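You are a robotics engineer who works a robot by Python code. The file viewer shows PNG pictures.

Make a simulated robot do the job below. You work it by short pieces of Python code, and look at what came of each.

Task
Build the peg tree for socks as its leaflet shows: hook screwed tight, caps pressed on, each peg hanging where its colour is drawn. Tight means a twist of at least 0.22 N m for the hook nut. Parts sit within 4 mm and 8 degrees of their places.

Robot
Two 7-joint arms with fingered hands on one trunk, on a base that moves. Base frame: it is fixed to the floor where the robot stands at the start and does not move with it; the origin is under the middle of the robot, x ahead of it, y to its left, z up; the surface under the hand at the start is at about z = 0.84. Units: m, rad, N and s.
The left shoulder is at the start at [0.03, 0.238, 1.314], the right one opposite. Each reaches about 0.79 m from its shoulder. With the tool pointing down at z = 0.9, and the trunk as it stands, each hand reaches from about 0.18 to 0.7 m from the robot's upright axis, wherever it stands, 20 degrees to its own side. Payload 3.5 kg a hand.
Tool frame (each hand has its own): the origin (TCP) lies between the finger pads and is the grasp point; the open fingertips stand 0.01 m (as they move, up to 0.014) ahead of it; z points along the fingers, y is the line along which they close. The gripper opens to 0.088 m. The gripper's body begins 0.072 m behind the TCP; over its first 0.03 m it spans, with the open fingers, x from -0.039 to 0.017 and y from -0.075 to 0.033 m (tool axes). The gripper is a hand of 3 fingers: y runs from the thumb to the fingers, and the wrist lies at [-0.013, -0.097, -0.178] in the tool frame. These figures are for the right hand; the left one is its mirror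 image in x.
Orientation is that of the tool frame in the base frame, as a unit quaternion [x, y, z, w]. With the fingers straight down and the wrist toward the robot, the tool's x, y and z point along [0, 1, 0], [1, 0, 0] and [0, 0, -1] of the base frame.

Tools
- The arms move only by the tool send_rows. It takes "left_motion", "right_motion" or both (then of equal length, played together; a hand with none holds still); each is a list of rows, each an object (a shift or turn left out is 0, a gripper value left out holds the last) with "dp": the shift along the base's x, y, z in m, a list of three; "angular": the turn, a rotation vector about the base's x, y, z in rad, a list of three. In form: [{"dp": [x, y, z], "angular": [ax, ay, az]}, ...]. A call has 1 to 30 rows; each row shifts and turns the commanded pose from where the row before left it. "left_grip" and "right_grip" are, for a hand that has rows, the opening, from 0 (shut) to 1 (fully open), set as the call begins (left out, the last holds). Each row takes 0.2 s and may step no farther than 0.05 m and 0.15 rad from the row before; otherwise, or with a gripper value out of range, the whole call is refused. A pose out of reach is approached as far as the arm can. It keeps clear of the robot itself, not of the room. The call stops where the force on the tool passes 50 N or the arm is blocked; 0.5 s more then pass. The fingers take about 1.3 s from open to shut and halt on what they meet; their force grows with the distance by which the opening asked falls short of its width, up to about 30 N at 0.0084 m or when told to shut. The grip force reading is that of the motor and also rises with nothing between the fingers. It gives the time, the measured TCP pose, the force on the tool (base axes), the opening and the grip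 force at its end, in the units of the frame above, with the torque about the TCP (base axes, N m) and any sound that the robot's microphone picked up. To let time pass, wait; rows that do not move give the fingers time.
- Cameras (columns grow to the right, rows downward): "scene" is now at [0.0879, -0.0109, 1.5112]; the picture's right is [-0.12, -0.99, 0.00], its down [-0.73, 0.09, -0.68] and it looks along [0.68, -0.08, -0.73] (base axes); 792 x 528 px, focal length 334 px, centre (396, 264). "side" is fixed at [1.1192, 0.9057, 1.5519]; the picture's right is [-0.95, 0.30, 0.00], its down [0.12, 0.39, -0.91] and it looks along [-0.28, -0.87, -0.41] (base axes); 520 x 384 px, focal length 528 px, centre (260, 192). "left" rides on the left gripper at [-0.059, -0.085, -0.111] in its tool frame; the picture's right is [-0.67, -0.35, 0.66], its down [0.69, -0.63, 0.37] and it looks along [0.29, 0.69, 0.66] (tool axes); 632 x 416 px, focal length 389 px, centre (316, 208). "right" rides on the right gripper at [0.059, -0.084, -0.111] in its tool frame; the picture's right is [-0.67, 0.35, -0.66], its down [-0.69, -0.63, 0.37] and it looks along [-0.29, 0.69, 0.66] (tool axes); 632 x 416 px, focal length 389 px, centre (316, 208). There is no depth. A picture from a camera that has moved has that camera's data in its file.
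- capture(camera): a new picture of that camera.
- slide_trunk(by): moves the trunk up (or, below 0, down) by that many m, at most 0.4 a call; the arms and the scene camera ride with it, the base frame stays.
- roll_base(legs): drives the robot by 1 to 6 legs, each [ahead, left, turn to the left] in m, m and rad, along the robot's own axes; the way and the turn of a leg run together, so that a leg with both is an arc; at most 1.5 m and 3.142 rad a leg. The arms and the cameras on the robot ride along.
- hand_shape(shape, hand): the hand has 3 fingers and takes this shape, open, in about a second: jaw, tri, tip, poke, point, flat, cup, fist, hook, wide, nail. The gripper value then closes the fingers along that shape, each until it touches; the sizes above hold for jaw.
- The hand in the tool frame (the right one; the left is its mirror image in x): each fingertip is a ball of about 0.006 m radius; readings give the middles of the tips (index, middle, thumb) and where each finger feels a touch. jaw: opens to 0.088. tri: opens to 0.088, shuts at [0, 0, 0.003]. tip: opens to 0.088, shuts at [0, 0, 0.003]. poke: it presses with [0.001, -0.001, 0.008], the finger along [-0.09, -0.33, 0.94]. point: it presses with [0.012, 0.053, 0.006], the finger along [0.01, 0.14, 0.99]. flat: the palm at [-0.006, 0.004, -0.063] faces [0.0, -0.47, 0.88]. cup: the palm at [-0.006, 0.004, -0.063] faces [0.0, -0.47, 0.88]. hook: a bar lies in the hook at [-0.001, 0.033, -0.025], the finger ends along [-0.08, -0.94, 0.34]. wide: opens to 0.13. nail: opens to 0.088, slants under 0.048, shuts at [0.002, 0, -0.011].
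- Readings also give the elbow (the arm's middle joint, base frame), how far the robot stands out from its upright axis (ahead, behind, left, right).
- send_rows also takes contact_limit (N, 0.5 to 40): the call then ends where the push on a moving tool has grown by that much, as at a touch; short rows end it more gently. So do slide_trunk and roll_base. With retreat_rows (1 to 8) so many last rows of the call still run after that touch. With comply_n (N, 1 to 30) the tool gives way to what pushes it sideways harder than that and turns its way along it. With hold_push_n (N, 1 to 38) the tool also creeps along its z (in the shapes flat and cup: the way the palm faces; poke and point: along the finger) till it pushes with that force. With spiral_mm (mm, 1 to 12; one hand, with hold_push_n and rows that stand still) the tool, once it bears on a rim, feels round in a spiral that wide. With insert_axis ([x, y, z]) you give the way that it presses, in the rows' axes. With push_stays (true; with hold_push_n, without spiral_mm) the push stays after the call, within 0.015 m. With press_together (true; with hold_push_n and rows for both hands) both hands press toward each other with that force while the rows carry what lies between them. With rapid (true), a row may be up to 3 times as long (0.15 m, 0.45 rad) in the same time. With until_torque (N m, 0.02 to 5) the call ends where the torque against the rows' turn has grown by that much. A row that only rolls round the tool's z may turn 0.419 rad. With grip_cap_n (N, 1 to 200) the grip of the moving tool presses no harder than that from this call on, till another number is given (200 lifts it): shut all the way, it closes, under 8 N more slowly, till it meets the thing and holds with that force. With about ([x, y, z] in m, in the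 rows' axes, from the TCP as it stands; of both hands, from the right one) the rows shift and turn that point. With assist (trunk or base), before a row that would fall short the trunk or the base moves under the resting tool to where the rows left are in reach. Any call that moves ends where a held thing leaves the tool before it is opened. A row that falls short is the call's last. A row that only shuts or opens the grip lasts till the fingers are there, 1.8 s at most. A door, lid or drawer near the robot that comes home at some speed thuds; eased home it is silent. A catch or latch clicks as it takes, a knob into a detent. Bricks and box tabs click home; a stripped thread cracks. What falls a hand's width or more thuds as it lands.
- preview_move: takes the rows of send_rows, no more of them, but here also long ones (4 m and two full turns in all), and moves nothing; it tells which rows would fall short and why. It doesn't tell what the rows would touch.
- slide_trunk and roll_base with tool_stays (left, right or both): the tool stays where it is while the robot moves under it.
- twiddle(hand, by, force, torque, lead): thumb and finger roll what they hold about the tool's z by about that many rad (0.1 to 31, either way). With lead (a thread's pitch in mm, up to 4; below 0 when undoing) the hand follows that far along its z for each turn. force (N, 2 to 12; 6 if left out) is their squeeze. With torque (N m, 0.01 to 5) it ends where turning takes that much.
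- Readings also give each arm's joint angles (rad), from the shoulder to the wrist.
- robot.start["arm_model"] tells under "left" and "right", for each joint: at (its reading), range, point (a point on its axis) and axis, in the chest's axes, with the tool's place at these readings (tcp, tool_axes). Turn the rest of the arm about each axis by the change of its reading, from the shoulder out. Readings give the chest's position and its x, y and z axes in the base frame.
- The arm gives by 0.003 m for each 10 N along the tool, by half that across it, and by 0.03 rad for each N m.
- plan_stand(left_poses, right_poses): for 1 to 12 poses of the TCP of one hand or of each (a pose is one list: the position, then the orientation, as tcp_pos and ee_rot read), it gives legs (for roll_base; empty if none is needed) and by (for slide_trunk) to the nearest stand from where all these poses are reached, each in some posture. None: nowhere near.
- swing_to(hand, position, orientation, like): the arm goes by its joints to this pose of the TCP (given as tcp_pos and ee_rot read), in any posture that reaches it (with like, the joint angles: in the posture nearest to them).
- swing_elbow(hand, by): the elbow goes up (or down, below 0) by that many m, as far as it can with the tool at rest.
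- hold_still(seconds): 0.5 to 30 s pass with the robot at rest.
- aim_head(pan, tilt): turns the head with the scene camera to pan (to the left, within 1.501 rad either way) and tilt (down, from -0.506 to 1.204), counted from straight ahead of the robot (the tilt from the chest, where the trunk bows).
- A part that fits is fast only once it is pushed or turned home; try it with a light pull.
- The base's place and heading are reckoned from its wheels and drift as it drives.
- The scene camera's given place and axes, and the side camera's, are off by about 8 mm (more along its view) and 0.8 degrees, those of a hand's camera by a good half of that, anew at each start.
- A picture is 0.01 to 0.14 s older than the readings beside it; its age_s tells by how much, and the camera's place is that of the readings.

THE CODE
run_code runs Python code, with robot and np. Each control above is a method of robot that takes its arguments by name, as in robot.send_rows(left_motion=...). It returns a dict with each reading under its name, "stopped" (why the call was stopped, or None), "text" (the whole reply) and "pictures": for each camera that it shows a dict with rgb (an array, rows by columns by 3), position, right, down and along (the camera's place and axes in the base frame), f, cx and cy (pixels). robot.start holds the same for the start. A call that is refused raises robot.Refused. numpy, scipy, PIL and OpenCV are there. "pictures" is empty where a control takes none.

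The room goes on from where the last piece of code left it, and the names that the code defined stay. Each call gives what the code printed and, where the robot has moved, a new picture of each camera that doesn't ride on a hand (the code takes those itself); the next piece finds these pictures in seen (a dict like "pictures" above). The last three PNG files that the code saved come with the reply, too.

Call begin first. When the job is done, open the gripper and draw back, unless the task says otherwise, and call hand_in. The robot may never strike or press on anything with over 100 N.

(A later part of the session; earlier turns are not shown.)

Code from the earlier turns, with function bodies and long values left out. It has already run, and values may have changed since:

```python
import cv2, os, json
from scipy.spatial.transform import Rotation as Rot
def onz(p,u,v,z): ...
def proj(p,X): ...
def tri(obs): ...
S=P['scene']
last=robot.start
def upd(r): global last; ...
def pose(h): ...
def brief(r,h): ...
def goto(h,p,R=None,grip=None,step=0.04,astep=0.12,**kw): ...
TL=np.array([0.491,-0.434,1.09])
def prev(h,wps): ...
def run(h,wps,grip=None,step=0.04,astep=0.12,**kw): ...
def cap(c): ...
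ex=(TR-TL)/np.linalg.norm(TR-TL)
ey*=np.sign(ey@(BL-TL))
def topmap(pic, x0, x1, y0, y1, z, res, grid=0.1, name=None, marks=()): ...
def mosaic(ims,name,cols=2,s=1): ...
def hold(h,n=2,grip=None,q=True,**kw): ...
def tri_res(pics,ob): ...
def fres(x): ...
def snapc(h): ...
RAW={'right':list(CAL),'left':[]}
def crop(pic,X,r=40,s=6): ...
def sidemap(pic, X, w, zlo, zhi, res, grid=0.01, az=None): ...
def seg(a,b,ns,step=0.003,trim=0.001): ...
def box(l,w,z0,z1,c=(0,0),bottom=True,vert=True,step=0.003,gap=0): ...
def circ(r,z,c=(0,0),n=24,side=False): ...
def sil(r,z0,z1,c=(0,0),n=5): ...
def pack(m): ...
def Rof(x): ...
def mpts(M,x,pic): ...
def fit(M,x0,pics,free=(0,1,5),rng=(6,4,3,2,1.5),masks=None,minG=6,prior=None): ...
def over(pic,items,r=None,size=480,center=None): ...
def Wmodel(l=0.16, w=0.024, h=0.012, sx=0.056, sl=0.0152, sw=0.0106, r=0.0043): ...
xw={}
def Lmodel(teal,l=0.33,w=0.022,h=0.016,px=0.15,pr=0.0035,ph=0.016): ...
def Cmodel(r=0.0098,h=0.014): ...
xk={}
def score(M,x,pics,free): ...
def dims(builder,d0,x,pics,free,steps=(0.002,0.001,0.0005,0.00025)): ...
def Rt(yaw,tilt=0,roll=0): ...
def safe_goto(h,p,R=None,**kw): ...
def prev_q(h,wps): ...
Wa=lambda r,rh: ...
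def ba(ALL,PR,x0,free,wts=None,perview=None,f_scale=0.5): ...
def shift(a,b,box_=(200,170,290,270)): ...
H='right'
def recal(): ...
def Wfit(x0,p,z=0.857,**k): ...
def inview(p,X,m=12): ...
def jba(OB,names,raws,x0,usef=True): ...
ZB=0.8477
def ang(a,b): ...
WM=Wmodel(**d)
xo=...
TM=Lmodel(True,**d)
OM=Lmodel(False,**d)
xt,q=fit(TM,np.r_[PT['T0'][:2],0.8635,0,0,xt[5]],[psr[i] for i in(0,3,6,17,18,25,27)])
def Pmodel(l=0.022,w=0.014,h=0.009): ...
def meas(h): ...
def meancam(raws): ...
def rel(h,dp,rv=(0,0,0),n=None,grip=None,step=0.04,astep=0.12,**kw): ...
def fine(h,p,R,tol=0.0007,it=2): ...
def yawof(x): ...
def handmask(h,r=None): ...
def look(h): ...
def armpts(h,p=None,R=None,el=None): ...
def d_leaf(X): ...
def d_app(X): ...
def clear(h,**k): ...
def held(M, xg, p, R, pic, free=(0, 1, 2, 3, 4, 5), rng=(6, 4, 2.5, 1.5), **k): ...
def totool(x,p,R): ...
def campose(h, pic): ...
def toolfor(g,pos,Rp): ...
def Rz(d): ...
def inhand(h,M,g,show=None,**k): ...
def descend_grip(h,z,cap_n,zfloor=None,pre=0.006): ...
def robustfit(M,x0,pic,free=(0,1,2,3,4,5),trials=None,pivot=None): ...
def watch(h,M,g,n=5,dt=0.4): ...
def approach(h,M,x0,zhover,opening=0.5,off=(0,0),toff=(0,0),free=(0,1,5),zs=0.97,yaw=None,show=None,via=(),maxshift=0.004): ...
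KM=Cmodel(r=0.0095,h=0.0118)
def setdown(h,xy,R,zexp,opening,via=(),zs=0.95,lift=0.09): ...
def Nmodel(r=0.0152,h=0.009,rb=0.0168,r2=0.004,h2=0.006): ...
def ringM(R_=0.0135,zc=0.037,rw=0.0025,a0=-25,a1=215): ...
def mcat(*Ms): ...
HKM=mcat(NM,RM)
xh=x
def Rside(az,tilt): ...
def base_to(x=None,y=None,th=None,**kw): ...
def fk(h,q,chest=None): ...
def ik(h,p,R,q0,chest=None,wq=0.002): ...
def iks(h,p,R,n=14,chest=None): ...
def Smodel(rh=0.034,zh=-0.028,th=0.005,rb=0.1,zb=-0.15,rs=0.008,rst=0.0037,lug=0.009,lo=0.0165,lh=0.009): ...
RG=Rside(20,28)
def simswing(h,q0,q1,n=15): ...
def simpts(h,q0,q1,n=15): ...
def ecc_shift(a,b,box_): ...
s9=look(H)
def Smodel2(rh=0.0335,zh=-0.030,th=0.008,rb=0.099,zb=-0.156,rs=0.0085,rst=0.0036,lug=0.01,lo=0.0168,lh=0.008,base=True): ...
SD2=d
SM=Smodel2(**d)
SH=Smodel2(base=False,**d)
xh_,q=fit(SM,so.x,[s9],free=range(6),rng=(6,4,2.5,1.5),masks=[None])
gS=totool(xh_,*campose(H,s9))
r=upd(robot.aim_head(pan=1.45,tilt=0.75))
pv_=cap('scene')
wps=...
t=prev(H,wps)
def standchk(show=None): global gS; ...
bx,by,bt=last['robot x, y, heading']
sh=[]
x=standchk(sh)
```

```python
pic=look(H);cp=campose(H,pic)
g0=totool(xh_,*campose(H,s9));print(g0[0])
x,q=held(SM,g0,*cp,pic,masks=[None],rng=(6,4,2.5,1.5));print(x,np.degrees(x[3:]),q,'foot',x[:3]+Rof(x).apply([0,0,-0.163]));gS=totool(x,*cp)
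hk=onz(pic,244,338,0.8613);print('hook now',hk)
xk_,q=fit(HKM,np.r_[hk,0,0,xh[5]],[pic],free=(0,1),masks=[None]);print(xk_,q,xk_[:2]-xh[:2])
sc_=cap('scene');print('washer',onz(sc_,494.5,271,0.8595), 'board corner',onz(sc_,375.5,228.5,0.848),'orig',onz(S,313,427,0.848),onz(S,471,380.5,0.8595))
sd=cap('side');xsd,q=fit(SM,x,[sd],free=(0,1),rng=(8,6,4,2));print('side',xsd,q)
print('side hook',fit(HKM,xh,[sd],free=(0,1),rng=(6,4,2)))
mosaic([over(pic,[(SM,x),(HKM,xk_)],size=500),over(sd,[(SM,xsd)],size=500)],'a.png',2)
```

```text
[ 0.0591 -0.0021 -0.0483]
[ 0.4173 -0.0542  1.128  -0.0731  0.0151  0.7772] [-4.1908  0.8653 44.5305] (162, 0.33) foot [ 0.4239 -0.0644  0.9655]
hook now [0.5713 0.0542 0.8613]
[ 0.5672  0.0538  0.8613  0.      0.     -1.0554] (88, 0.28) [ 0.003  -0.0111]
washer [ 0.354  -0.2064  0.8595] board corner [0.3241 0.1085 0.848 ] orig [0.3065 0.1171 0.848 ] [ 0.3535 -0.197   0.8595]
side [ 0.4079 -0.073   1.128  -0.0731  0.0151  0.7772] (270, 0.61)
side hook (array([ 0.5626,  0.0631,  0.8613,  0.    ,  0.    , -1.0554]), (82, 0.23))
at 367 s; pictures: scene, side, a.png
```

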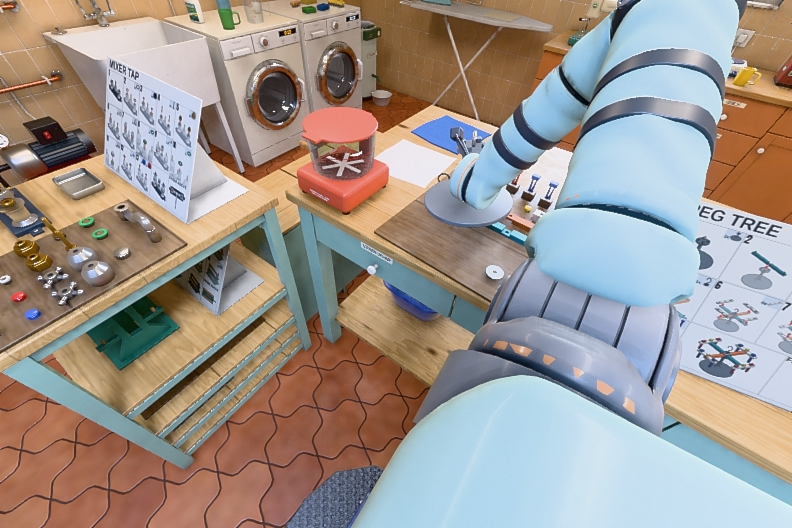

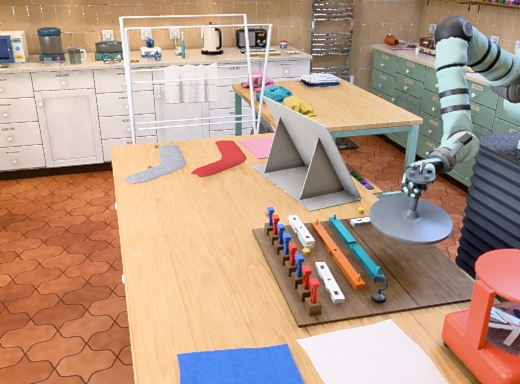

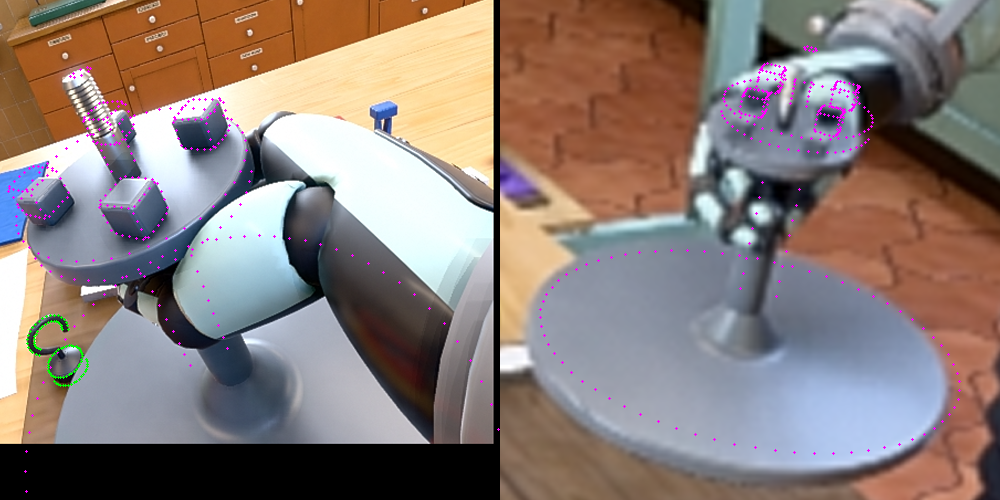

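```python
x0=np.r_[0.418,-0.053,1.1256,np.radians([-5,5.4,44.8])]
mk=np.zeros((416,632),np.uint8)+255
cv2.fillPoly(mk,[np.array([(410,135),(425,108),(500,115),(632,190),(632,416),(560,416),(480,280),(385,332),(335,325),(290,285),(345,245),(405,190)])],0)
best=None
for dx in(-3,0,3):
    for dy in(-3,0,3):
        xx=x0.copy();c=x0[:3]+Rof(x0).apply([0,0,-0.03]);xx[3:5]+=np.radians([dx,dy]);xx[:3]=c-Rof(xx).apply([0,0,-0.03])
        x,q=fit(SM,xx,[pic],free=range(6),rng=(14,9,6,4,2.5,1.5),masks=[mk]);sc=q[0]/(0.3+q[1])
        if best is None or sc>best[0]: best=(sc,x,q)
_,x,q=best;print(x,np.degrees(x[3:]),q,'foot',x[:3]+Rof(x).apply([0,0,-0.163]));gS=totool(x,*cp)
xsd,q=fit(SM,x+[-0.003,0.011,0,0,0,0],[sd],free=(0,1),rng=(5,4,2));print('side',xsd,q)
mosaic([over(pic,[(SM,x),(HKM,xk_)],size=500),over(sd,[(SM,xsd)],size=500)],'a.png',2)
```

```text
[ 0.4188 -0.0526  1.1255 -0.0914  0.0915  0.7758] [-5.2389  5.2427 44.4496] (217, 0.38) foot [ 0.4186 -0.0736  0.9639]
side [ 0.4144 -0.0457  1.1255 -0.0914  0.0915  0.7758] (274, 0.47)
at 367 s; pictures: a.png
```

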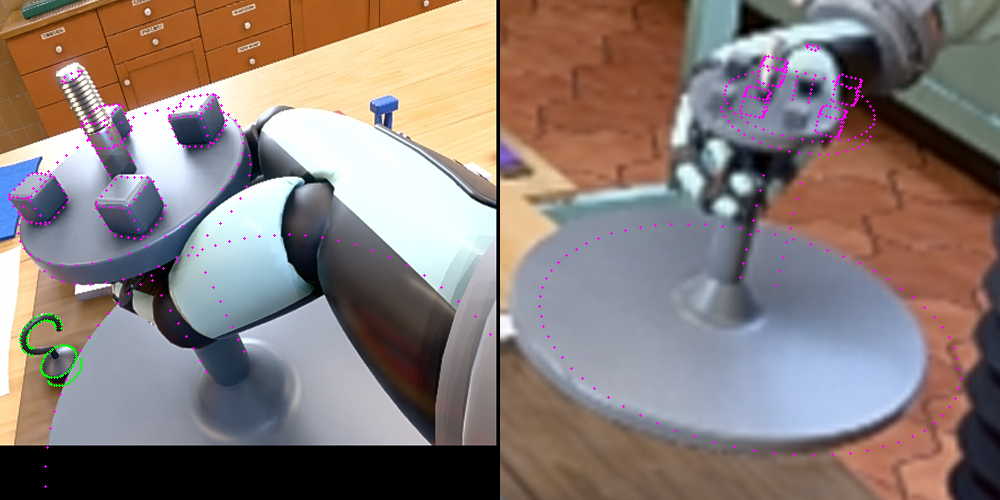

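```python
def standchk(show=None):
    global gS
    pic=look(H);cp=campose(H,pic);x,q=held(SM,gS,*cp,pic,masks=[mk],rng=(12,8,4,2.5,1.5));gS=totool(x,*cp)
    print('stand top',x[:3],np.degrees(x[3:]).round(1),q,'in tool',gS[0],'foot',x[:3]+Rof(x).apply([0,0,-0.163]),last['right_force'],last['right_grip_width'])
    if show is not None: show.append(over(pic,[(SM,x)],size=500))
    return x
pp,R=toolfor(gS,[0.397,-0.05,ZB+0.163+0.105],Rz(45))
pp2=pp-[0,0,0.06]
t=prev(H,[(pp,R),(pp2,R),(pp2-[0,0,0.05],R)])
run(H,[(pp,R),(pp2,R)],step=0.008,astep=0.02)
sh=[];x=standchk(sh)
sd=cap('side');sc_=cap('scene')
xsd,q=fit(SM,x+[0.01,0.011,0,0,0,0],[sd],free=(0,1),rng=(6,4,2));print('side',xsd,q)
sh.append(over(sd,[(SM,xsd),(TM,xt)],size=500,r=75,center=xsd[:3]-[0,0,0.1]))
sh.append(topmap(sc_,0.25,0.65,-0.27,0.13,0.86,0.0008,grid=0.05))
mosaic(sh,'a.png',3)
```

```text
every row is in reach
right fingertips at the last pose, as now bent (base frame): [[0.406, -0.031, 0.94], [0.406, -0.037, 0.926], [0.401, -0.035, 0.933]]
right pos [ 0.4034 -0.0329  0.9856] rpy [ 68.3   4.3 -32.2] F [0.3, 0.4, -28.0] T [0.74, -0.28, -0.03] w 0.0053 gf 29.9 stop None
stand top [ 0.3965 -0.0458  1.0547] [-2.8  2.8 46.9] (204, 0.39) in tool [ 0.0581 -0.0048 -0.0412] foot [ 0.3969 -0.0571  0.8921] [0.0, -1.0, -28.5] 0.0053
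side [ 0.4007 -0.0451  1.0547 -0.049   0.0488  0.819 ] (271, 0.46)
at 371 s; pictures: scene, side, a.png
```

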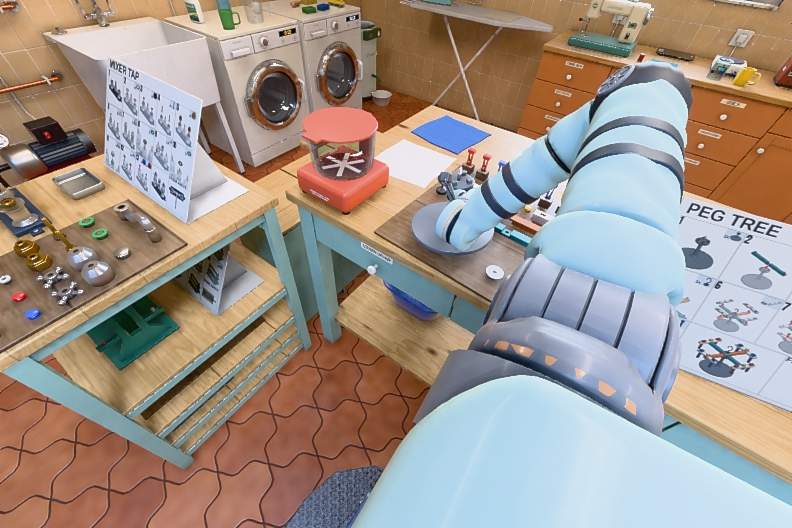

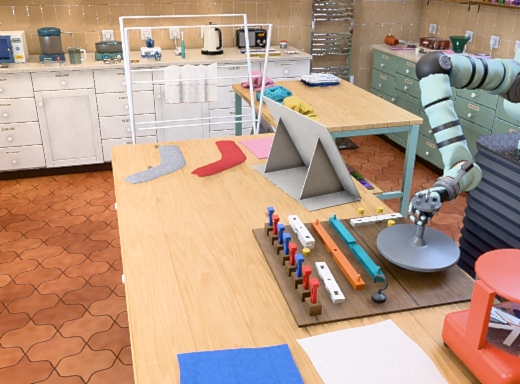

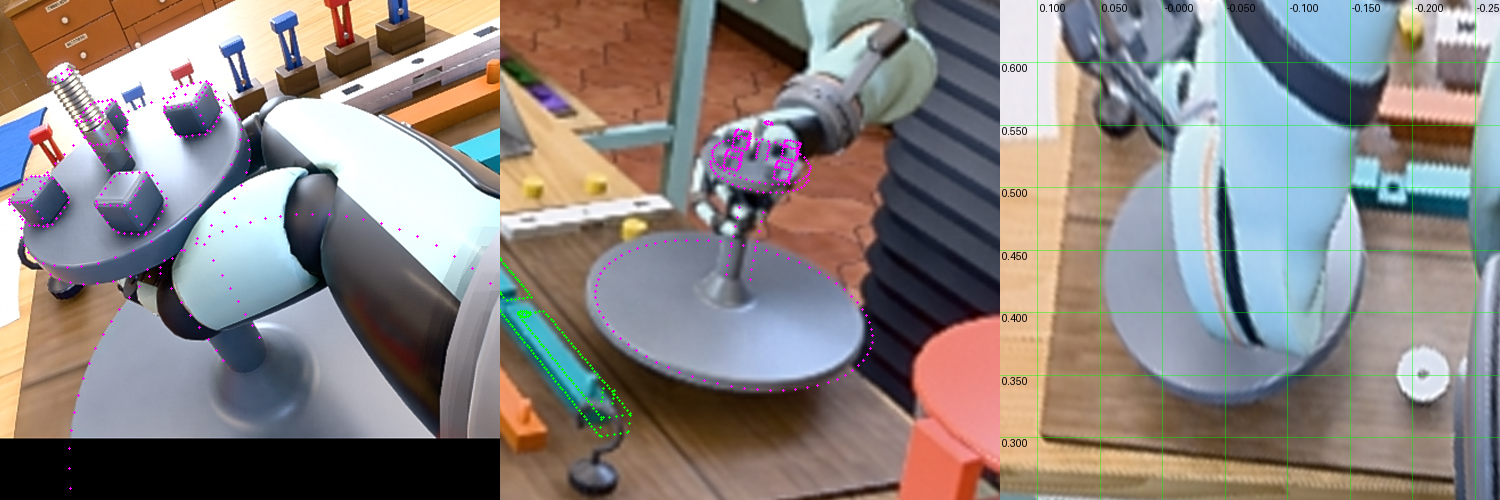

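```python
pp,R=toolfor(gS,[0.394,-0.054,ZB+0.163+0.014],Rz(45))
R=Rot.from_quat([R.as_quat(),pose(H)[1].as_quat()]).mean(weights=[0.7,0.3])
goto(H,pp,R,step=0.004,astep=0.02)
x=standchk()
for k in range(16):
    r=rel(H,[0,0,-0.003],n=2,q=True); r=hold(H,2,q=False)
    if r['right_force'][2]>-5 or np.hypot(*r['right_force'][:2])>12: break
sh=[];x=standchk(sh);mosaic(sh,'a.png',1)
```

```text
right pos [ 0.4031 -0.0348  0.9582] rpy [ 70.5   5.9 -33.2] F [0.2, 0.9, -28.7] T [0.77, -0.33, -0.01] w 0.0053 gf 30.5 stop None
stand top [ 0.397  -0.0475  1.025 ] [-2.4  3.4 45.8] (214, 0.3) in tool [ 0.0576 -0.0047 -0.0377] foot [ 0.3952 -0.0592  0.8624] [-0.1, 0.8, -27.7] 0.0053
right pos [ 0.4032 -0.0352  0.9546] rpy [ 70.8   5.8 -33. ] F [-0.1, -0.6, -28.3] T [0.77, -0.3, -0.02] w 0.0053 gf 29.6 stop None
right pos [ 0.4042 -0.0345  0.952 ] rpy [ 70.7   5.8 -33. ] F [-0.6, -1.1, -25.8] T [0.77, -0.34, 0.04] w 0.0053 gf 30.1 stop None
right pos [ 0.4021 -0.0351  0.9497] rpy [ 70.8   5.7 -33. ] F [-0.6, -2.5, -23.8] T [0.76, -0.31, -0.04] w 0.0053 gf 30.2 stop None
right pos [ 0.4022 -0.0358  0.9491] rpy [ 70.9   5.8 -32.9] F [-3.2, -5.3, -19.4] T [0.81, -0.34, 0.03] w 0.0053 gf 29.8 stop None
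right pos [ 0.4017 -0.0362  0.9455] rpy [ 71.    5.7 -33. ] F [-5.3, -4.4, -16.5] T [0.79, -0.4, 0.01] w 0.0053 gf 29.8 stop None
right pos [ 0.4001 -0.0368  0.9441] rpy [ 71.2   5.5 -32.9] F [-5.8, -6.2, -14.1] T [0.8, -0.55, 0.01] w 0.0053 gf 30.3 stop None
right pos [ 0.3997 -0.0362  0.9428] rpy [ 71.3   5.2 -32.9] F [-8.1, -5.5, -11.4] T [0.77, -0.6, 0.02] w 0.0054 gf 30.1 stop None
right pos [ 0.3999 -0.0356  0.9416] rpy [ 71.    5.1 -32.9] F [-5.4, -3.7, -3.6] T [0.54, -0.45, 0.04] w 0.0054 gf 30.2 stop None
stand top [ 0.395  -0.0538  1.01  ] [-0.3 -0.5 47.2] (155, 0.31) in tool [ 0.0578 -0.0016 -0.0403] foot [ 0.3965 -0.0534  0.847 ] [-5.7, -3.8, -5.3] 0.0054
at 384 s; pictures: scene, side, a.png
```

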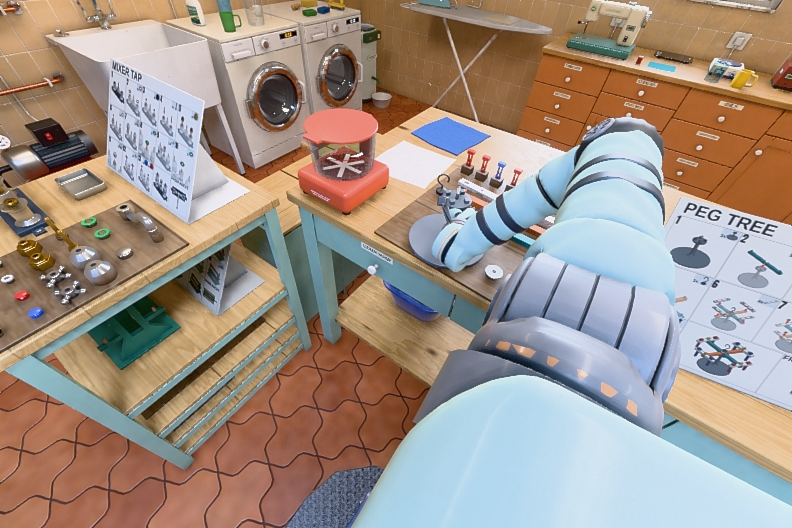

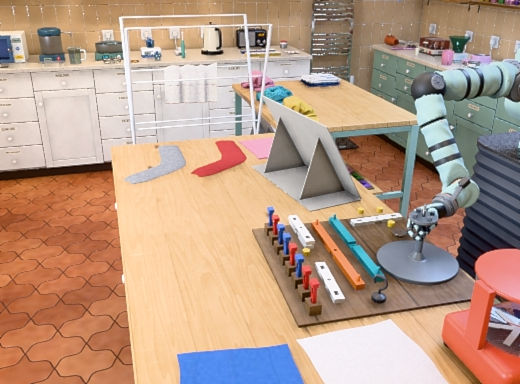

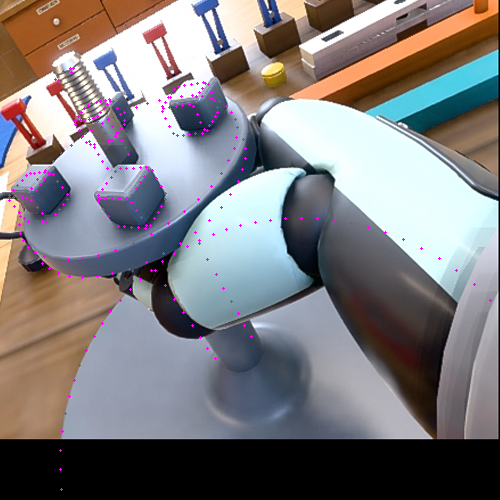

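```python
rel(H,[-0.001,-0.001,-0.002],n=2,q=True)
r=hold(H,5,0.6,q=False)
r=rel(H,[0,0,-0.008],n=3)
hz=np.array([np.cos(np.radians(57)),np.sin(np.radians(57)),0])
r=rel(H,-hz*0.07,step=0.005,contact_limit=5)
if not r['stopped']:
    r=rel(H,[0,0,0.16],step=0.02); print(clear(H))
mosaic([look(H)],'a.png',1)
```

```text
right pos [ 0.4008 -0.0366  0.9431] rpy [ 70.7   5.5 -33. ] F [-0.6, -0.5, -0.2] T [-0.02, -0.01, -0.05] w 0.0516 gf 0.0 stop None
right pos [ 0.4032 -0.0348  0.9231] rpy [ 70.6   5.5 -33.2] F [-0.3, 0.0, -0.3] T [0.02, 0.03, -0.03] w 0.0553 gf 0.0 stop None
right pos [ 0.3659 -0.0941  0.9238] rpy [ 70.6   5.5 -33.1] F [-0.3, -0.4, 0.4] T [-0.01, -0.02, -0.04] w 0.0553 gf 0.1 stop None
right pos [ 0.3657 -0.0943  1.0847] rpy [ 70.6   5.5 -33.1] F [0.0, 0.4, -0.1] T [0.03, -0.02, -0.02] w 0.0553 gf 0.0 stop None
leaf 0.267 app 0.305 elbow [0.1802, -0.2533, 1.4215]
at 396 s; pictures: scene, side, a.png
```

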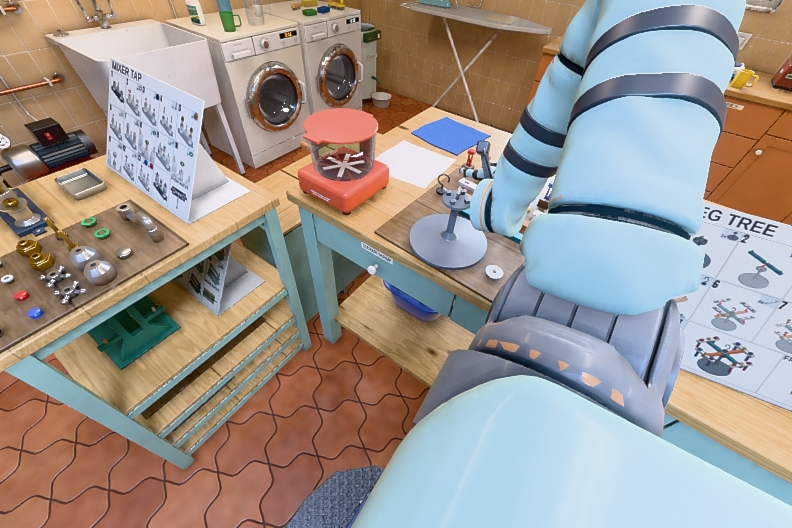

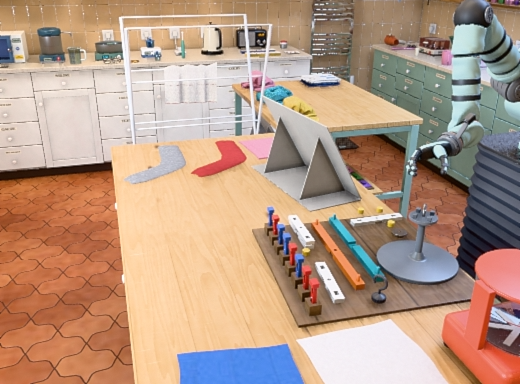

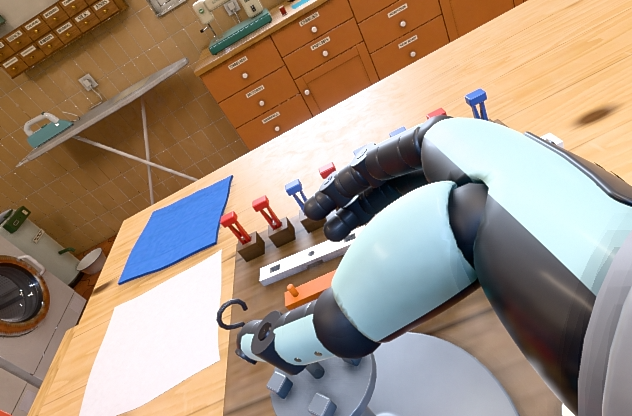

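```python
r=upd(robot.slide_trunk(by=0.07))
base_to(th=np.radians(25))
print([onz(S,u,v,1.03).round(3) for u,v in((272,524),(300,505),(370,493),(440,487),(480,495),(515,520))])
bx,by,bt=last['robot x, y, heading']
Rb=Rot.from_euler('z',bt);tp=np.array([bx,by,0])+Rb.apply([0.46,-0.30,1.13])
print(last['right_joint angles'],last['right_tcp_pos'],tp)
q1,e,m,el=ik(H,tp,Rt(20),np.array([0.5,0.7,-0.5,1.9,1.0,-2.1,1.5]));print(q1,e,m,el)
a=simpts(H,last['right_joint angles'],q1);lw=min(c[2]-r for c,r in a);dl=min(d_leaf(c)-r for c,r in a);print(lw,dl,max(c[0]+r for c,r in a))
```

```text
base [-0.2924, -0.3326, 0.435] None [-0.0365, 0.0663, 1.2011] [0.2043, -0.8272, 1.1543]
[array([0.147, 0.124, 1.03 ]), array([0.161, 0.093, 1.03 ]), array([0.163, 0.01 , 1.03 ]), array([ 0.159, -0.074,  1.03 ]), array([ 0.145, -0.12 ,  1.03 ]), array([ 0.117, -0.153,  1.03 ])]
[-0.284, 2.332, -0.834, 2.288, 0.578, -1.454, -1.553] [0.2043, -0.8272, 1.1543] [ 0.2512 -0.4108  1.13  ]
[ 0.523   0.9113 -0.1762  2.0933  1.4452 -2.0764  1.4157] 1.6166849851936868e-05 0.4199201022157748 [ 0.0574 -0.6783  1.1607]
1.0397752947965255 0.15528511273861553 0.31030671657056924
at 401 s; pictures: scene, side
```

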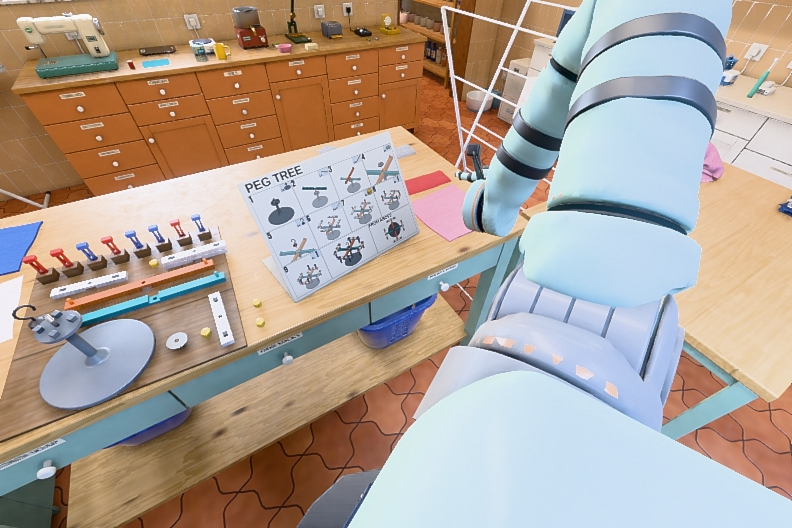

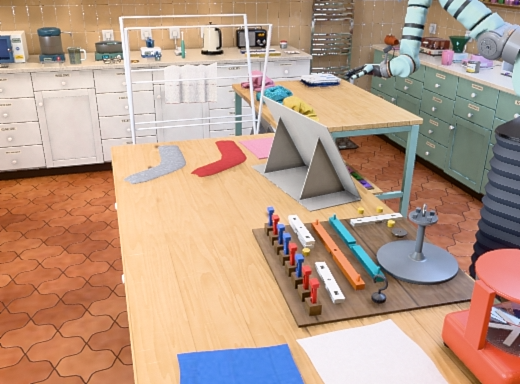

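```python
r=upd(robot.swing_to(hand=H,position=tp.tolist(),orientation=Rt(20).as_quat().tolist(),like=q1.tolist()));brief(r,H);print(r['right_joint angles'],r['right_elbow'])
base_to(-0.20,-0.12)
base_to(-0.095,-0.055)
r=upd(robot.aim_head(pan=-0.55,tilt=0.85))
print(last['chest position'],last['right_elbow'],last['left_elbow'])
```

```text
right pos [ 0.2509 -0.4114  1.1298] rpy [ 0.1  0.1 20.2] F [0.2, -0.1, -0.1] T [-0.01, -0.01, -0.02] w 0.0553 gf 0.1 stop None
[0.529, 0.976, -0.208, 2.108, 1.461, -2.019, 1.431] [0.058, -0.6887, 1.1744]
base [-0.2023, -0.1269, 0.439] None [0.0573, 0.2751, 1.2004] [0.3441, -0.2015, 1.129]
base [-0.0928, -0.0496, 0.437] None [0.1665, 0.3478, 1.2002] [0.4527, -0.127, 1.1287]
[-0.111, -0.0611, 1.3015] [0.2633, -0.408, 1.1724] [-0.1733, 0.476, 1.3624]
at 410 s; pictures: scene, side
```

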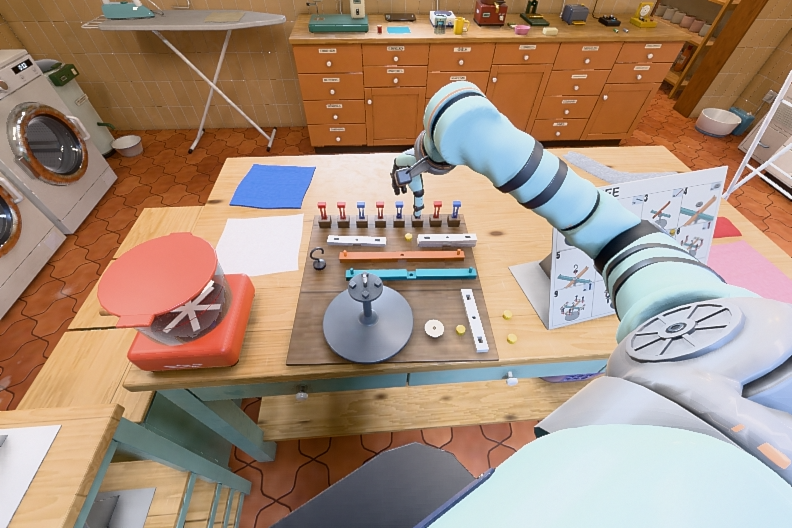

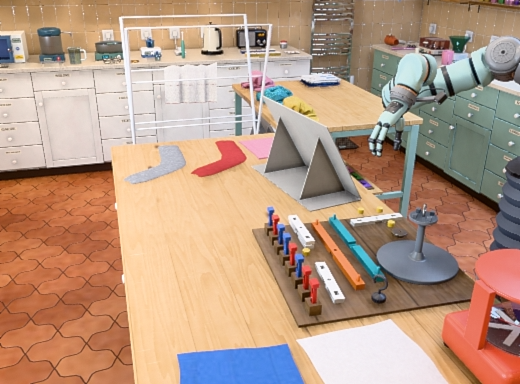

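```python
OBJ={'T':xt.copy(),'O':xo.copy(),'hook':xh.copy(),'washer':np.r_[0.3576,-0.1933,0.8595,0,0,0],**{k:v.copy() for k,v in xw.items()},**{k:v.copy() for k,v in xk.items()}}
WaM=Wa(0.0205,0.0040)
MOD={'T':TM,'O':OM,'hook':HKM,'washer':WaM,**{k:WM for k in xw},**{k:KM for k in xk}}
def place(M,x,c=(0,0,0)):
    R=Rof(x);return (R.apply(M[0])+x[:3]-c,R.apply(M[1]),R.apply(M[2]),R.apply(M[3]),M[4])
def escore(M,x,p,G):
    X,T,vis=mpts(M,x,p);uv=proj(p,X);t2=proj(p,X+T*1e-4)-uv;t2/=np.linalg.norm(t2,axis=1)[:,None]+1e-12
    H_,W_=p['rgb'].shape[:2];ok=vis&(uv[:,0]>3)&(uv[:,0]<W_-3)&(uv[:,1]>3)&(uv[:,1]<H_-3)
    u,v=uv[ok].astype(int).T;t2=t2[ok]
    g=np.linalg.norm(-G[0][v,u]*t2[:,1:]+G[1][v,u]*t2[:,:1],axis=1)
    if p.get('mask') is not None: g=g*(p['mask'][v,u]>0)
    return np.sqrt(g).sum()
def grads(p,s=1.2):
    im=cv2.GaussianBlur(p['rgb'].astype(np.float32),(0,0),s);return cv2.Sobel(im,cv2.CV_32F,1,0)/8,cv2.Sobel(im,cv2.CV_32F,0,1)/8
def search(M,x0,pics,r=0.02,st=0.002,angs=(0,),free=(0,1,5),top=3):
    Gs=[grads(p) for p in pics];cand=[]
    for a in angs:
        for dx in np.arange(-r,r+1e-9,st):
            for dy in np.arange(-r,r+1e-9,st):
                x=np.array(x0,float)+[dx,dy,0,0,0,np.radians(a)];cand.append((sum(escore(M,x,p,G) for p,G in zip(pics,Gs)),x))
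    cand.sort(key=lambda t:-t[0]);out=[]
    Gs=[grads(p,0.7) for p in pics]
    for s_,x in cand[:top]:
        x,q=fit(M,x,pics,free=free,rng=(4,2.5,1.5));out.append((sum(escore(M,x,p,G) for p,G in zip(pics,Gs)),x,q))
    out.sort(key=lambda t:-t[0]);return out[0][1],out[0][2]
def shiftmap(c,x):
    global TL,ex,ey,APP
    R=Rot.from_euler('z',x[5]);f=lambda X:R.apply(X-c)+x[:3]
    for k in OBJ: OBJ[k][:3]=f(OBJ[k][:3]);OBJ[k][5]+=x[5]
    TL=f(TL);ex=R.apply(ex);ey=R.apply(ey);APP=f(APP)
APP=np.array([0.42,0.31,1.045])
def d_app(X): return np.hypot(max(0,np.hypot(X[0]-APP[0],X[1]-APP[1])-0.105),max(0,X[2]-1.045))
def register(keys,pics,r=0.02,angs=(-1.5,0,1.5),st=0.002,apply=True):
    c=np.mean([OBJ[k][:3] for k in keys],0);M=mcat(*[place(MOD[k],OBJ[k],c) for k in keys])
    x,q=search(M,np.r_[c,0,0,0],pics,r=r,st=st,angs=angs)
    print('registered: shift mm',((x[:2]-c[:2])*1000).round(1),'turn',np.degrees(x[5]).round(2),q)
    if apply: shiftmap(c,x)
    return M,x
safe_goto(H,[0.50,-0.19,1.06],Rt(20,10),grip=1.0);a1=look(H)
M,x=register(['T','O','W3','K3'],[a1],r=0.026,angs=(-2,0,2))
safe_goto(H,[0.42,-0.12,1.09],Rt(50,5));a2=look(H)
safe_goto(H,[0.39,-0.09,1.07],Rt(10,0));a3=look(H)
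mosaic([over(a1,[(M,x)],size=416),a2,a3],'a.png',3)
```

```text
right pos [ 0.5003 -0.1909  1.0579] rpy [-0.1  9.9 19.9] F [-0.7, 0.5, 0.1] T [0.03, -0.01, -0.01] w 0.0794 gf 0.0 stop None
registered: shift mm [-8.4  7.1] turn -0.17 (770, 0.11)
right pos [ 0.4215 -0.119   1.0913] rpy [-0.1  4.6 49.9] F [-0.6, 0.0, 0.3] T [0.01, 0.0, -0.02] w 0.0794 gf 0.2 stop None
right pos [ 0.3892 -0.0898  1.0709] rpy [ 0.1  0.4 10.4] F [-1.0, 0.4, 0.5] T [0.02, 0.01, -0.01] w 0.0794 gf 0.0 stop None
at 419 s; pictures: scene, side, a.png
```

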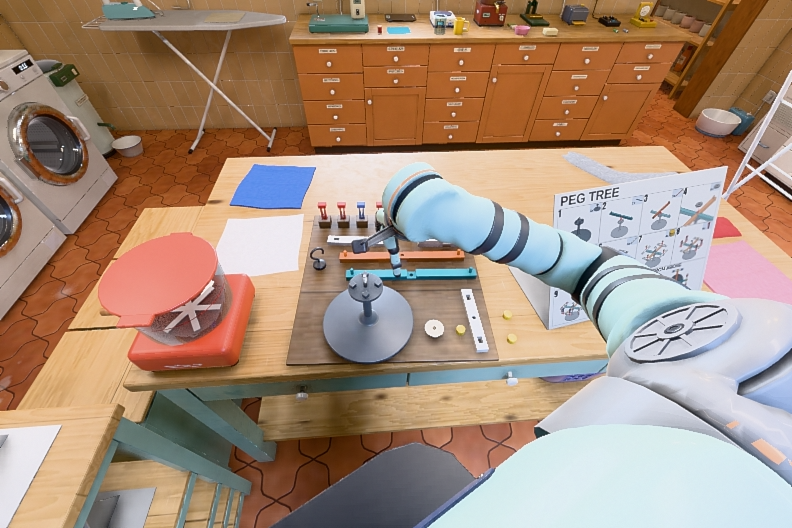

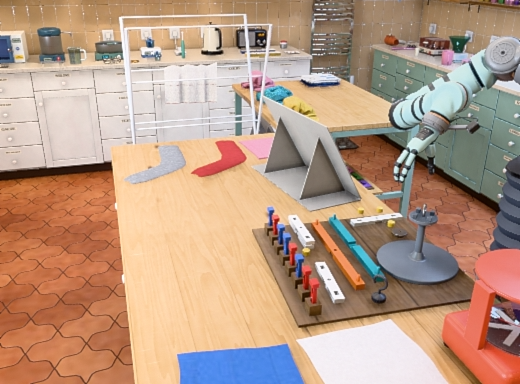

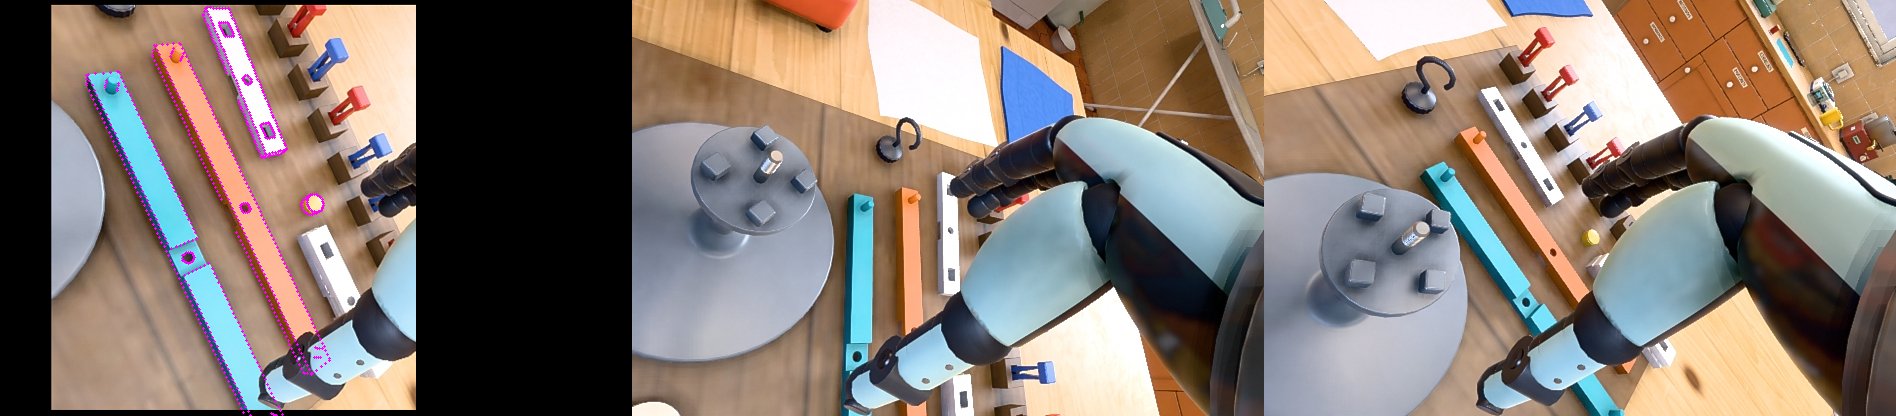

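```python
safe_goto(H,[0.42,-0.10,1.07],Rt(110,0));a4=look(H)
X,e=tri([(a2,144,156),(a3,159,228)]);print(X,e)
x,q=search(SM,np.r_[X[:2],1.0115,0,0,np.radians(46)],[a2,a3,a4],r=0.004,angs=(-4,0,4),free=(0,1,2,5));print(x,np.degrees(x[5]),q)
d,x,sc=dims(Smodel2,SD2,x,[a2,a3,a4],(0,1,2,5),steps=(0.0007,0.0003));print(d,x,np.degrees(x[5]))
SD2=d;SM=Smodel2(**d);OBJ['S']=x;MOD['S']=SM
for p_ in(a2,a3,a4): print(fit(SM,x,[p_],rng=(3,2,1.5)))
register(['T','O','W3','hook'],[a2,a3],r=0.002,angs=(0,),apply=False)
mosaic([over(p_,[(SM,x)],size=500,r=85,center=x[:3]-[0,0,0.025]) for p_ in(a2,a3,a4)],'a.png',3)
```

```text
right pos [ 0.4215 -0.1008  1.0707] rpy [ -0.2  -0.1 110. ] F [-0.5, -0.2, 0.3] T [0.03, 0.02, 0.0] w 0.0794 gf 0.1 stop None
[ 0.3835 -0.0441  1.0127] [array([ 0.6, -0.2]), array([-0.3,  0.6])]
[ 0.3838 -0.0441  1.0104  0.      0.      0.7664] 43.91079480890197 (826, 0.36)
{'rh': 0.0335, 'zh': -0.03, 'th': 0.0084, 'zb': -0.156, 'lug': 0.01, 'lo': 0.0171, 'lh': 0.0086, 'rst': 0.0039} [ 0.3838 -0.0441  1.0109  0.      0.      0.7657] 43.87092948825981
(array([ 0.3838, -0.0441,  1.0109,  0.    ,  0.    ,  0.7678]), (287, 0.32))
(array([ 0.3839, -0.0439,  1.0109,  0.    ,  0.    ,  0.7645]), (262, 0.25))
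(array([ 0.3837, -0.0444,  1.0109,  0.    ,  0.    ,  0.7675]), (291, 0.29))
registered: shift mm [0.1 0.2] turn -0.16 (1315, 0.23)
at 424 s; pictures: scene, side, a.png
```

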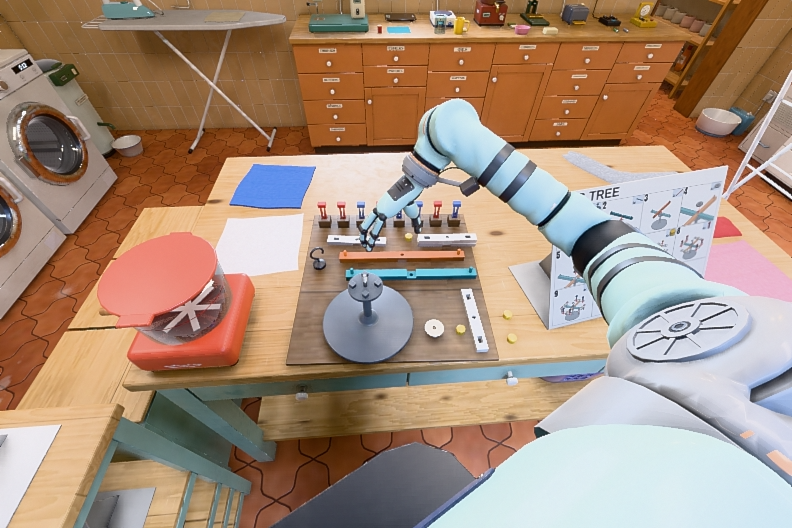

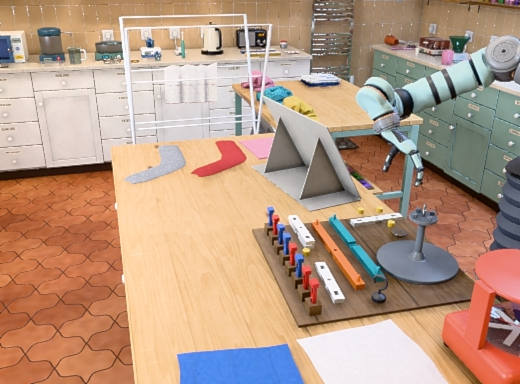

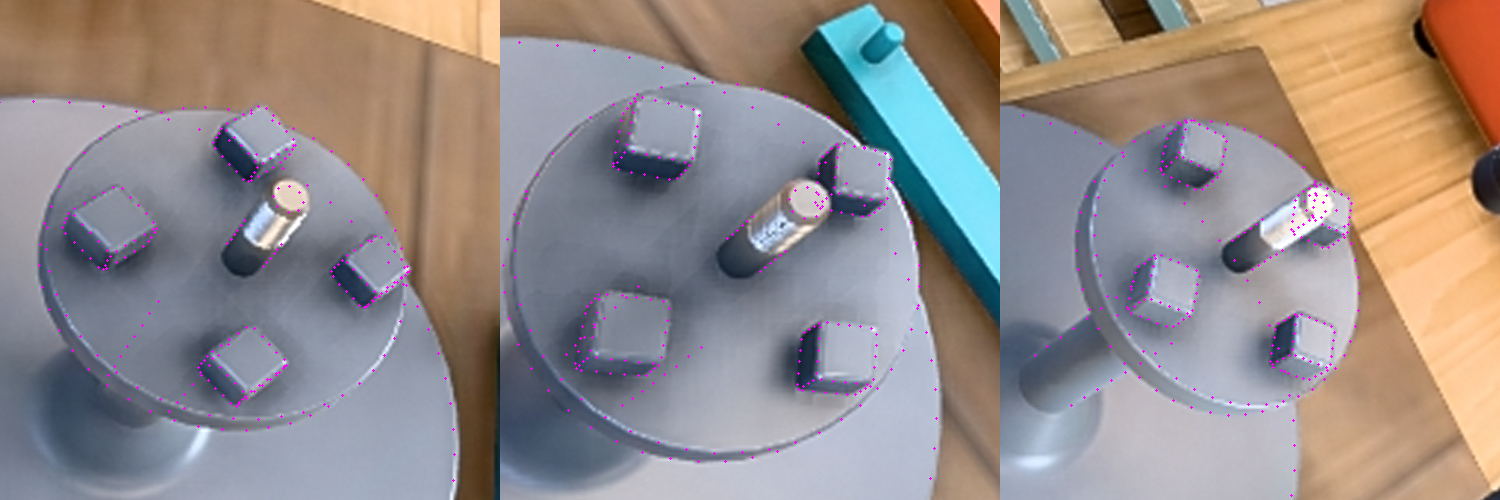

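```python
BUILT=set()
def d_seg(X,a,b):
    t=np.clip((X-a)@(b-a)/((b-a)@(b-a)),0,1);return np.linalg.norm(X-a-t*(b-a))
def armdir(k): a=OBJ['S'][5]+k*np.pi/2; return np.array([np.cos(a),np.sin(a),0])
def tree_caps():
    c=OBJ['S'][:3].copy();c[2]=0;Z=lambda z:np.array([0,0,z])
    out=[(c+Z(0.85),c+Z(1.008),0.009)]
    for k in range(4): out.append((c+Z(0.98),c+armdir(k+0.5)*0.024+Z(0.98),0.012));out.append((c+Z(0.98),c+armdir(k)*0.024+Z(0.98),0.012))
    for k in range(4):
        d=armdir(k);t=armdir(k+1)
        if 'arm%d'%k in BUILT: out+=[(c+Z(0.989),c+d*0.15+Z(0.989),0.013),(c+d*0.145+Z(0.99),c+d*0.145+Z(1.008),0.009)]
        if 'white%d'%k in BUILT: out.append((c+d*0.145-t*0.068+Z(1.003),c+d*0.145+t*0.068+Z(1.003),0.015))
    if 'hook' in BUILT: out.append((c+Z(1.0),c+Z(1.05),0.019))
    return out
def d_tree(X): return min(d_seg(X,a,b)-r for a,b,r in tree_caps())
def predict(h,wps,step=0.02,skip=0,verbose=True):
    p0,R0=pose(h);q=np.array(last[h+'_joint angles']);off=p0-fk(h,q)[0];res=[]
    for p,R in wps:
        p=np.array(p,float);R=R or R0;rv=(R*R0.inv()).as_rotvec();n=max(1,int(max(np.linalg.norm(p-p0)/step,np.linalg.norm(rv)/0.15)));m=[9,9,9,9,0];who=None
        for k in range(1,n+1):
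            pk=p0+(p-p0)*k/n;Rk=Rot.from_rotvec(rv*k/n)*R0;q,e,mg,el=ik(h,pk-off,Rk,q);a=armpts(h,pk,Rk,el)
            dt=[d_tree(c)-r for c,r in a[skip:]]
            if min(dt)<m[0]: who=int(np.argmin(dt))+skip
            m=[min(m[0],min(dt)),min(m[1],min(d_leaf(c)-r for c,r in a)),min(m[2],min(d_app(c)-r for c,r in a)),min(m[3],mg),max(m[4],e)]
        res.append(m)
        if verbose: print('  to',p.round(3),'tree %.3f (%s) leaf %.3f app %.3f margin %.2f err %.4f'%(m[0],who,*m[1:]),'elbow',el.round(2))
        p0,R0=p,R
    return np.array(res)
def clear(h,**k):
    a=armpts(h,**k); return 'tree %.3f leaf %.3f app %.3f'%(min(d_tree(c)-r for c,r in a),min(d_leaf(c)-r for c,r in a),min(d_app(c)-r for c,r in a))+' elbow '+str(last[h+'_elbow'])
x=OBJ['hook'];yw=np.degrees(x[5])+90;print(x,yw)
wps=[([0.50,-0.02,1.08],Rt(50)),([x[0],x[1],1.0],Rt(yw)),([x[0],x[1],0.859],Rt(yw)),([x[0],x[1],1.0],Rt(yw)),([0.58,-0.15,1.0],Rt(0)),([0.445,-0.352,0.97],Rt(-15)),([0.445,-0.352,0.851],Rt(-15))]
predict(H,wps);prev(H,wps)
```

```text
[ 0.5564  0.0721  0.8613  0.      0.     -1.0584] 29.355573631348015
  to [ 0.5  -0.02  1.08] tree 0.071 (0) leaf 0.162 app 0.209 margin 0.80 err 0.0000 elbow [ 0.29 -0.32  1.16]
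  to [0.556 0.072 1.   ] tree 0.108 (2) leaf 0.173 app 0.124 margin 0.81 err 0.0000 elbow [ 0.29 -0.21  1.15]
  to [0.556 0.072 0.859] tree 0.018 (8) leaf 0.239 app 0.104 margin 0.51 err 0.0000 elbow [ 0.27 -0.16  1.14]
  to [0.556 0.072 1.   ] tree 0.030 (8) leaf 0.237 app 0.104 margin 0.66 err 0.0000 elbow [ 0.29 -0.21  1.15]
  to [ 0.58 -0.15  1.  ] tree 0.102 (2) leaf 0.166 app 0.137 margin 0.84 err 0.0000 elbow [ 0.26 -0.34  1.13]
  to [ 0.445 -0.352  0.97 ] tree 0.115 (6) leaf 0.036 app 0.297 margin 0.52 err 0.0000 elbow [ 0.11 -0.5   1.13]
  to [ 0.445 -0.352  0.851] tree 0.157 (6) leaf 0.033 app 0.451 margin 0.57 err 0.0000 elbow [ 0.09 -0.47  1.09]
every row is in reach
right fingertips at the last pose, as now bent (base frame): [[0.492, -0.359, 0.848], [0.49, -0.373, 0.847], [0.395, -0.338, 0.849]]
at 427 s; pictures: scene, side
```

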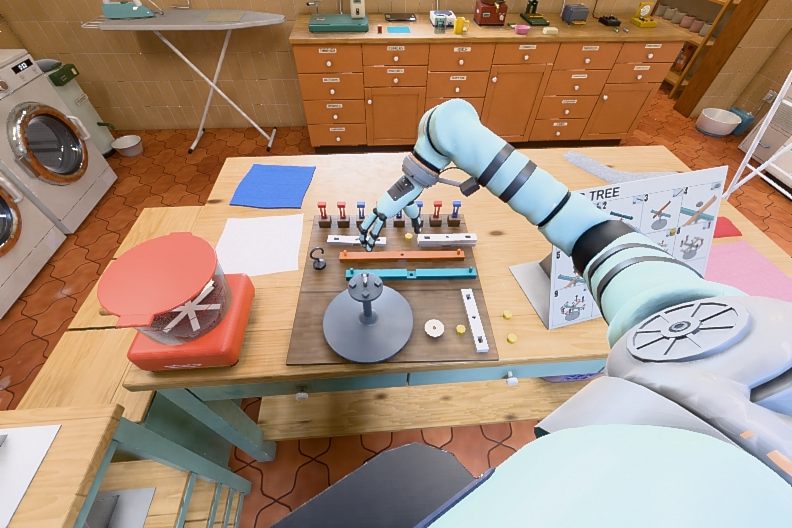

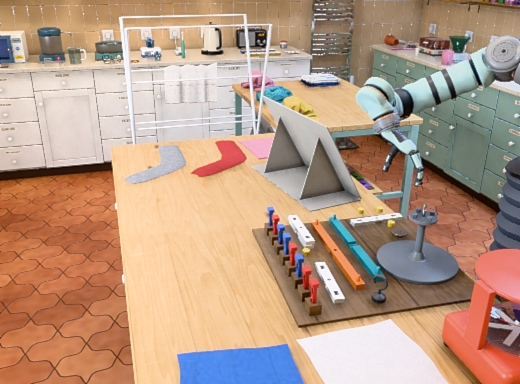

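```python
sh=[]
run(H,wps[:2],grip=0.62,q=True)
r=upd(robot.swing_elbow(hand=H,by=0.05));print(clear(H))
x=approach(H,HKM,OBJ['hook'],0.94,opening=0.62,toff=(-0.002,0),free=(0,1),yaw=yw,show=sh,zs=0.98)
pr=predict(H,[([*pose(H)[0][:2],0.859],None)])
if pr[0,0]>0.012:
    r=rel(H,[0,0,-0.06],step=0.004,contact_limit=3);print(clear(H))
    pic=look(H); x2,q=fit(HKM,x,[pic],free=(0,1),rng=(5,3,1.5));print(x2,q,meas(H)[0]);sh.append(pic)
mosaic(sh,'a.png',2)
```

```text
tree 0.122 leaf 0.219 app 0.123 elbow [0.3191, -0.2297, 1.2021]
seen [0.5555 0.0719 0.8613] -60.6 (82, 0.44) shift mm [-1.  -0.2] tree 0.083 leaf 0.233 app 0.104 elbow [0.3076, -0.2091, 1.1811]
  to [0.554 0.074 0.859] tree 0.025 (7) leaf 0.236 app 0.103 margin 0.53 err 0.0000 elbow [ 0.28 -0.16  1.16]
right pos [0.5546 0.0739 0.8796] rpy [ 0.1 -0.2 29.6] F [0.0, -0.3, 0.0] T [0.03, -0.01, 0.02] w 0.0536 gf 0.1 stop None
tree 0.038 leaf 0.257 app 0.103 elbow [0.2919, -0.1831, 1.1631]
[ 0.557   0.0714  0.8613  0.      0.     -1.0584] (38, 0.41) [0.5549 0.0747 0.8802]
at 441 s; pictures: scene, side, a.png
```

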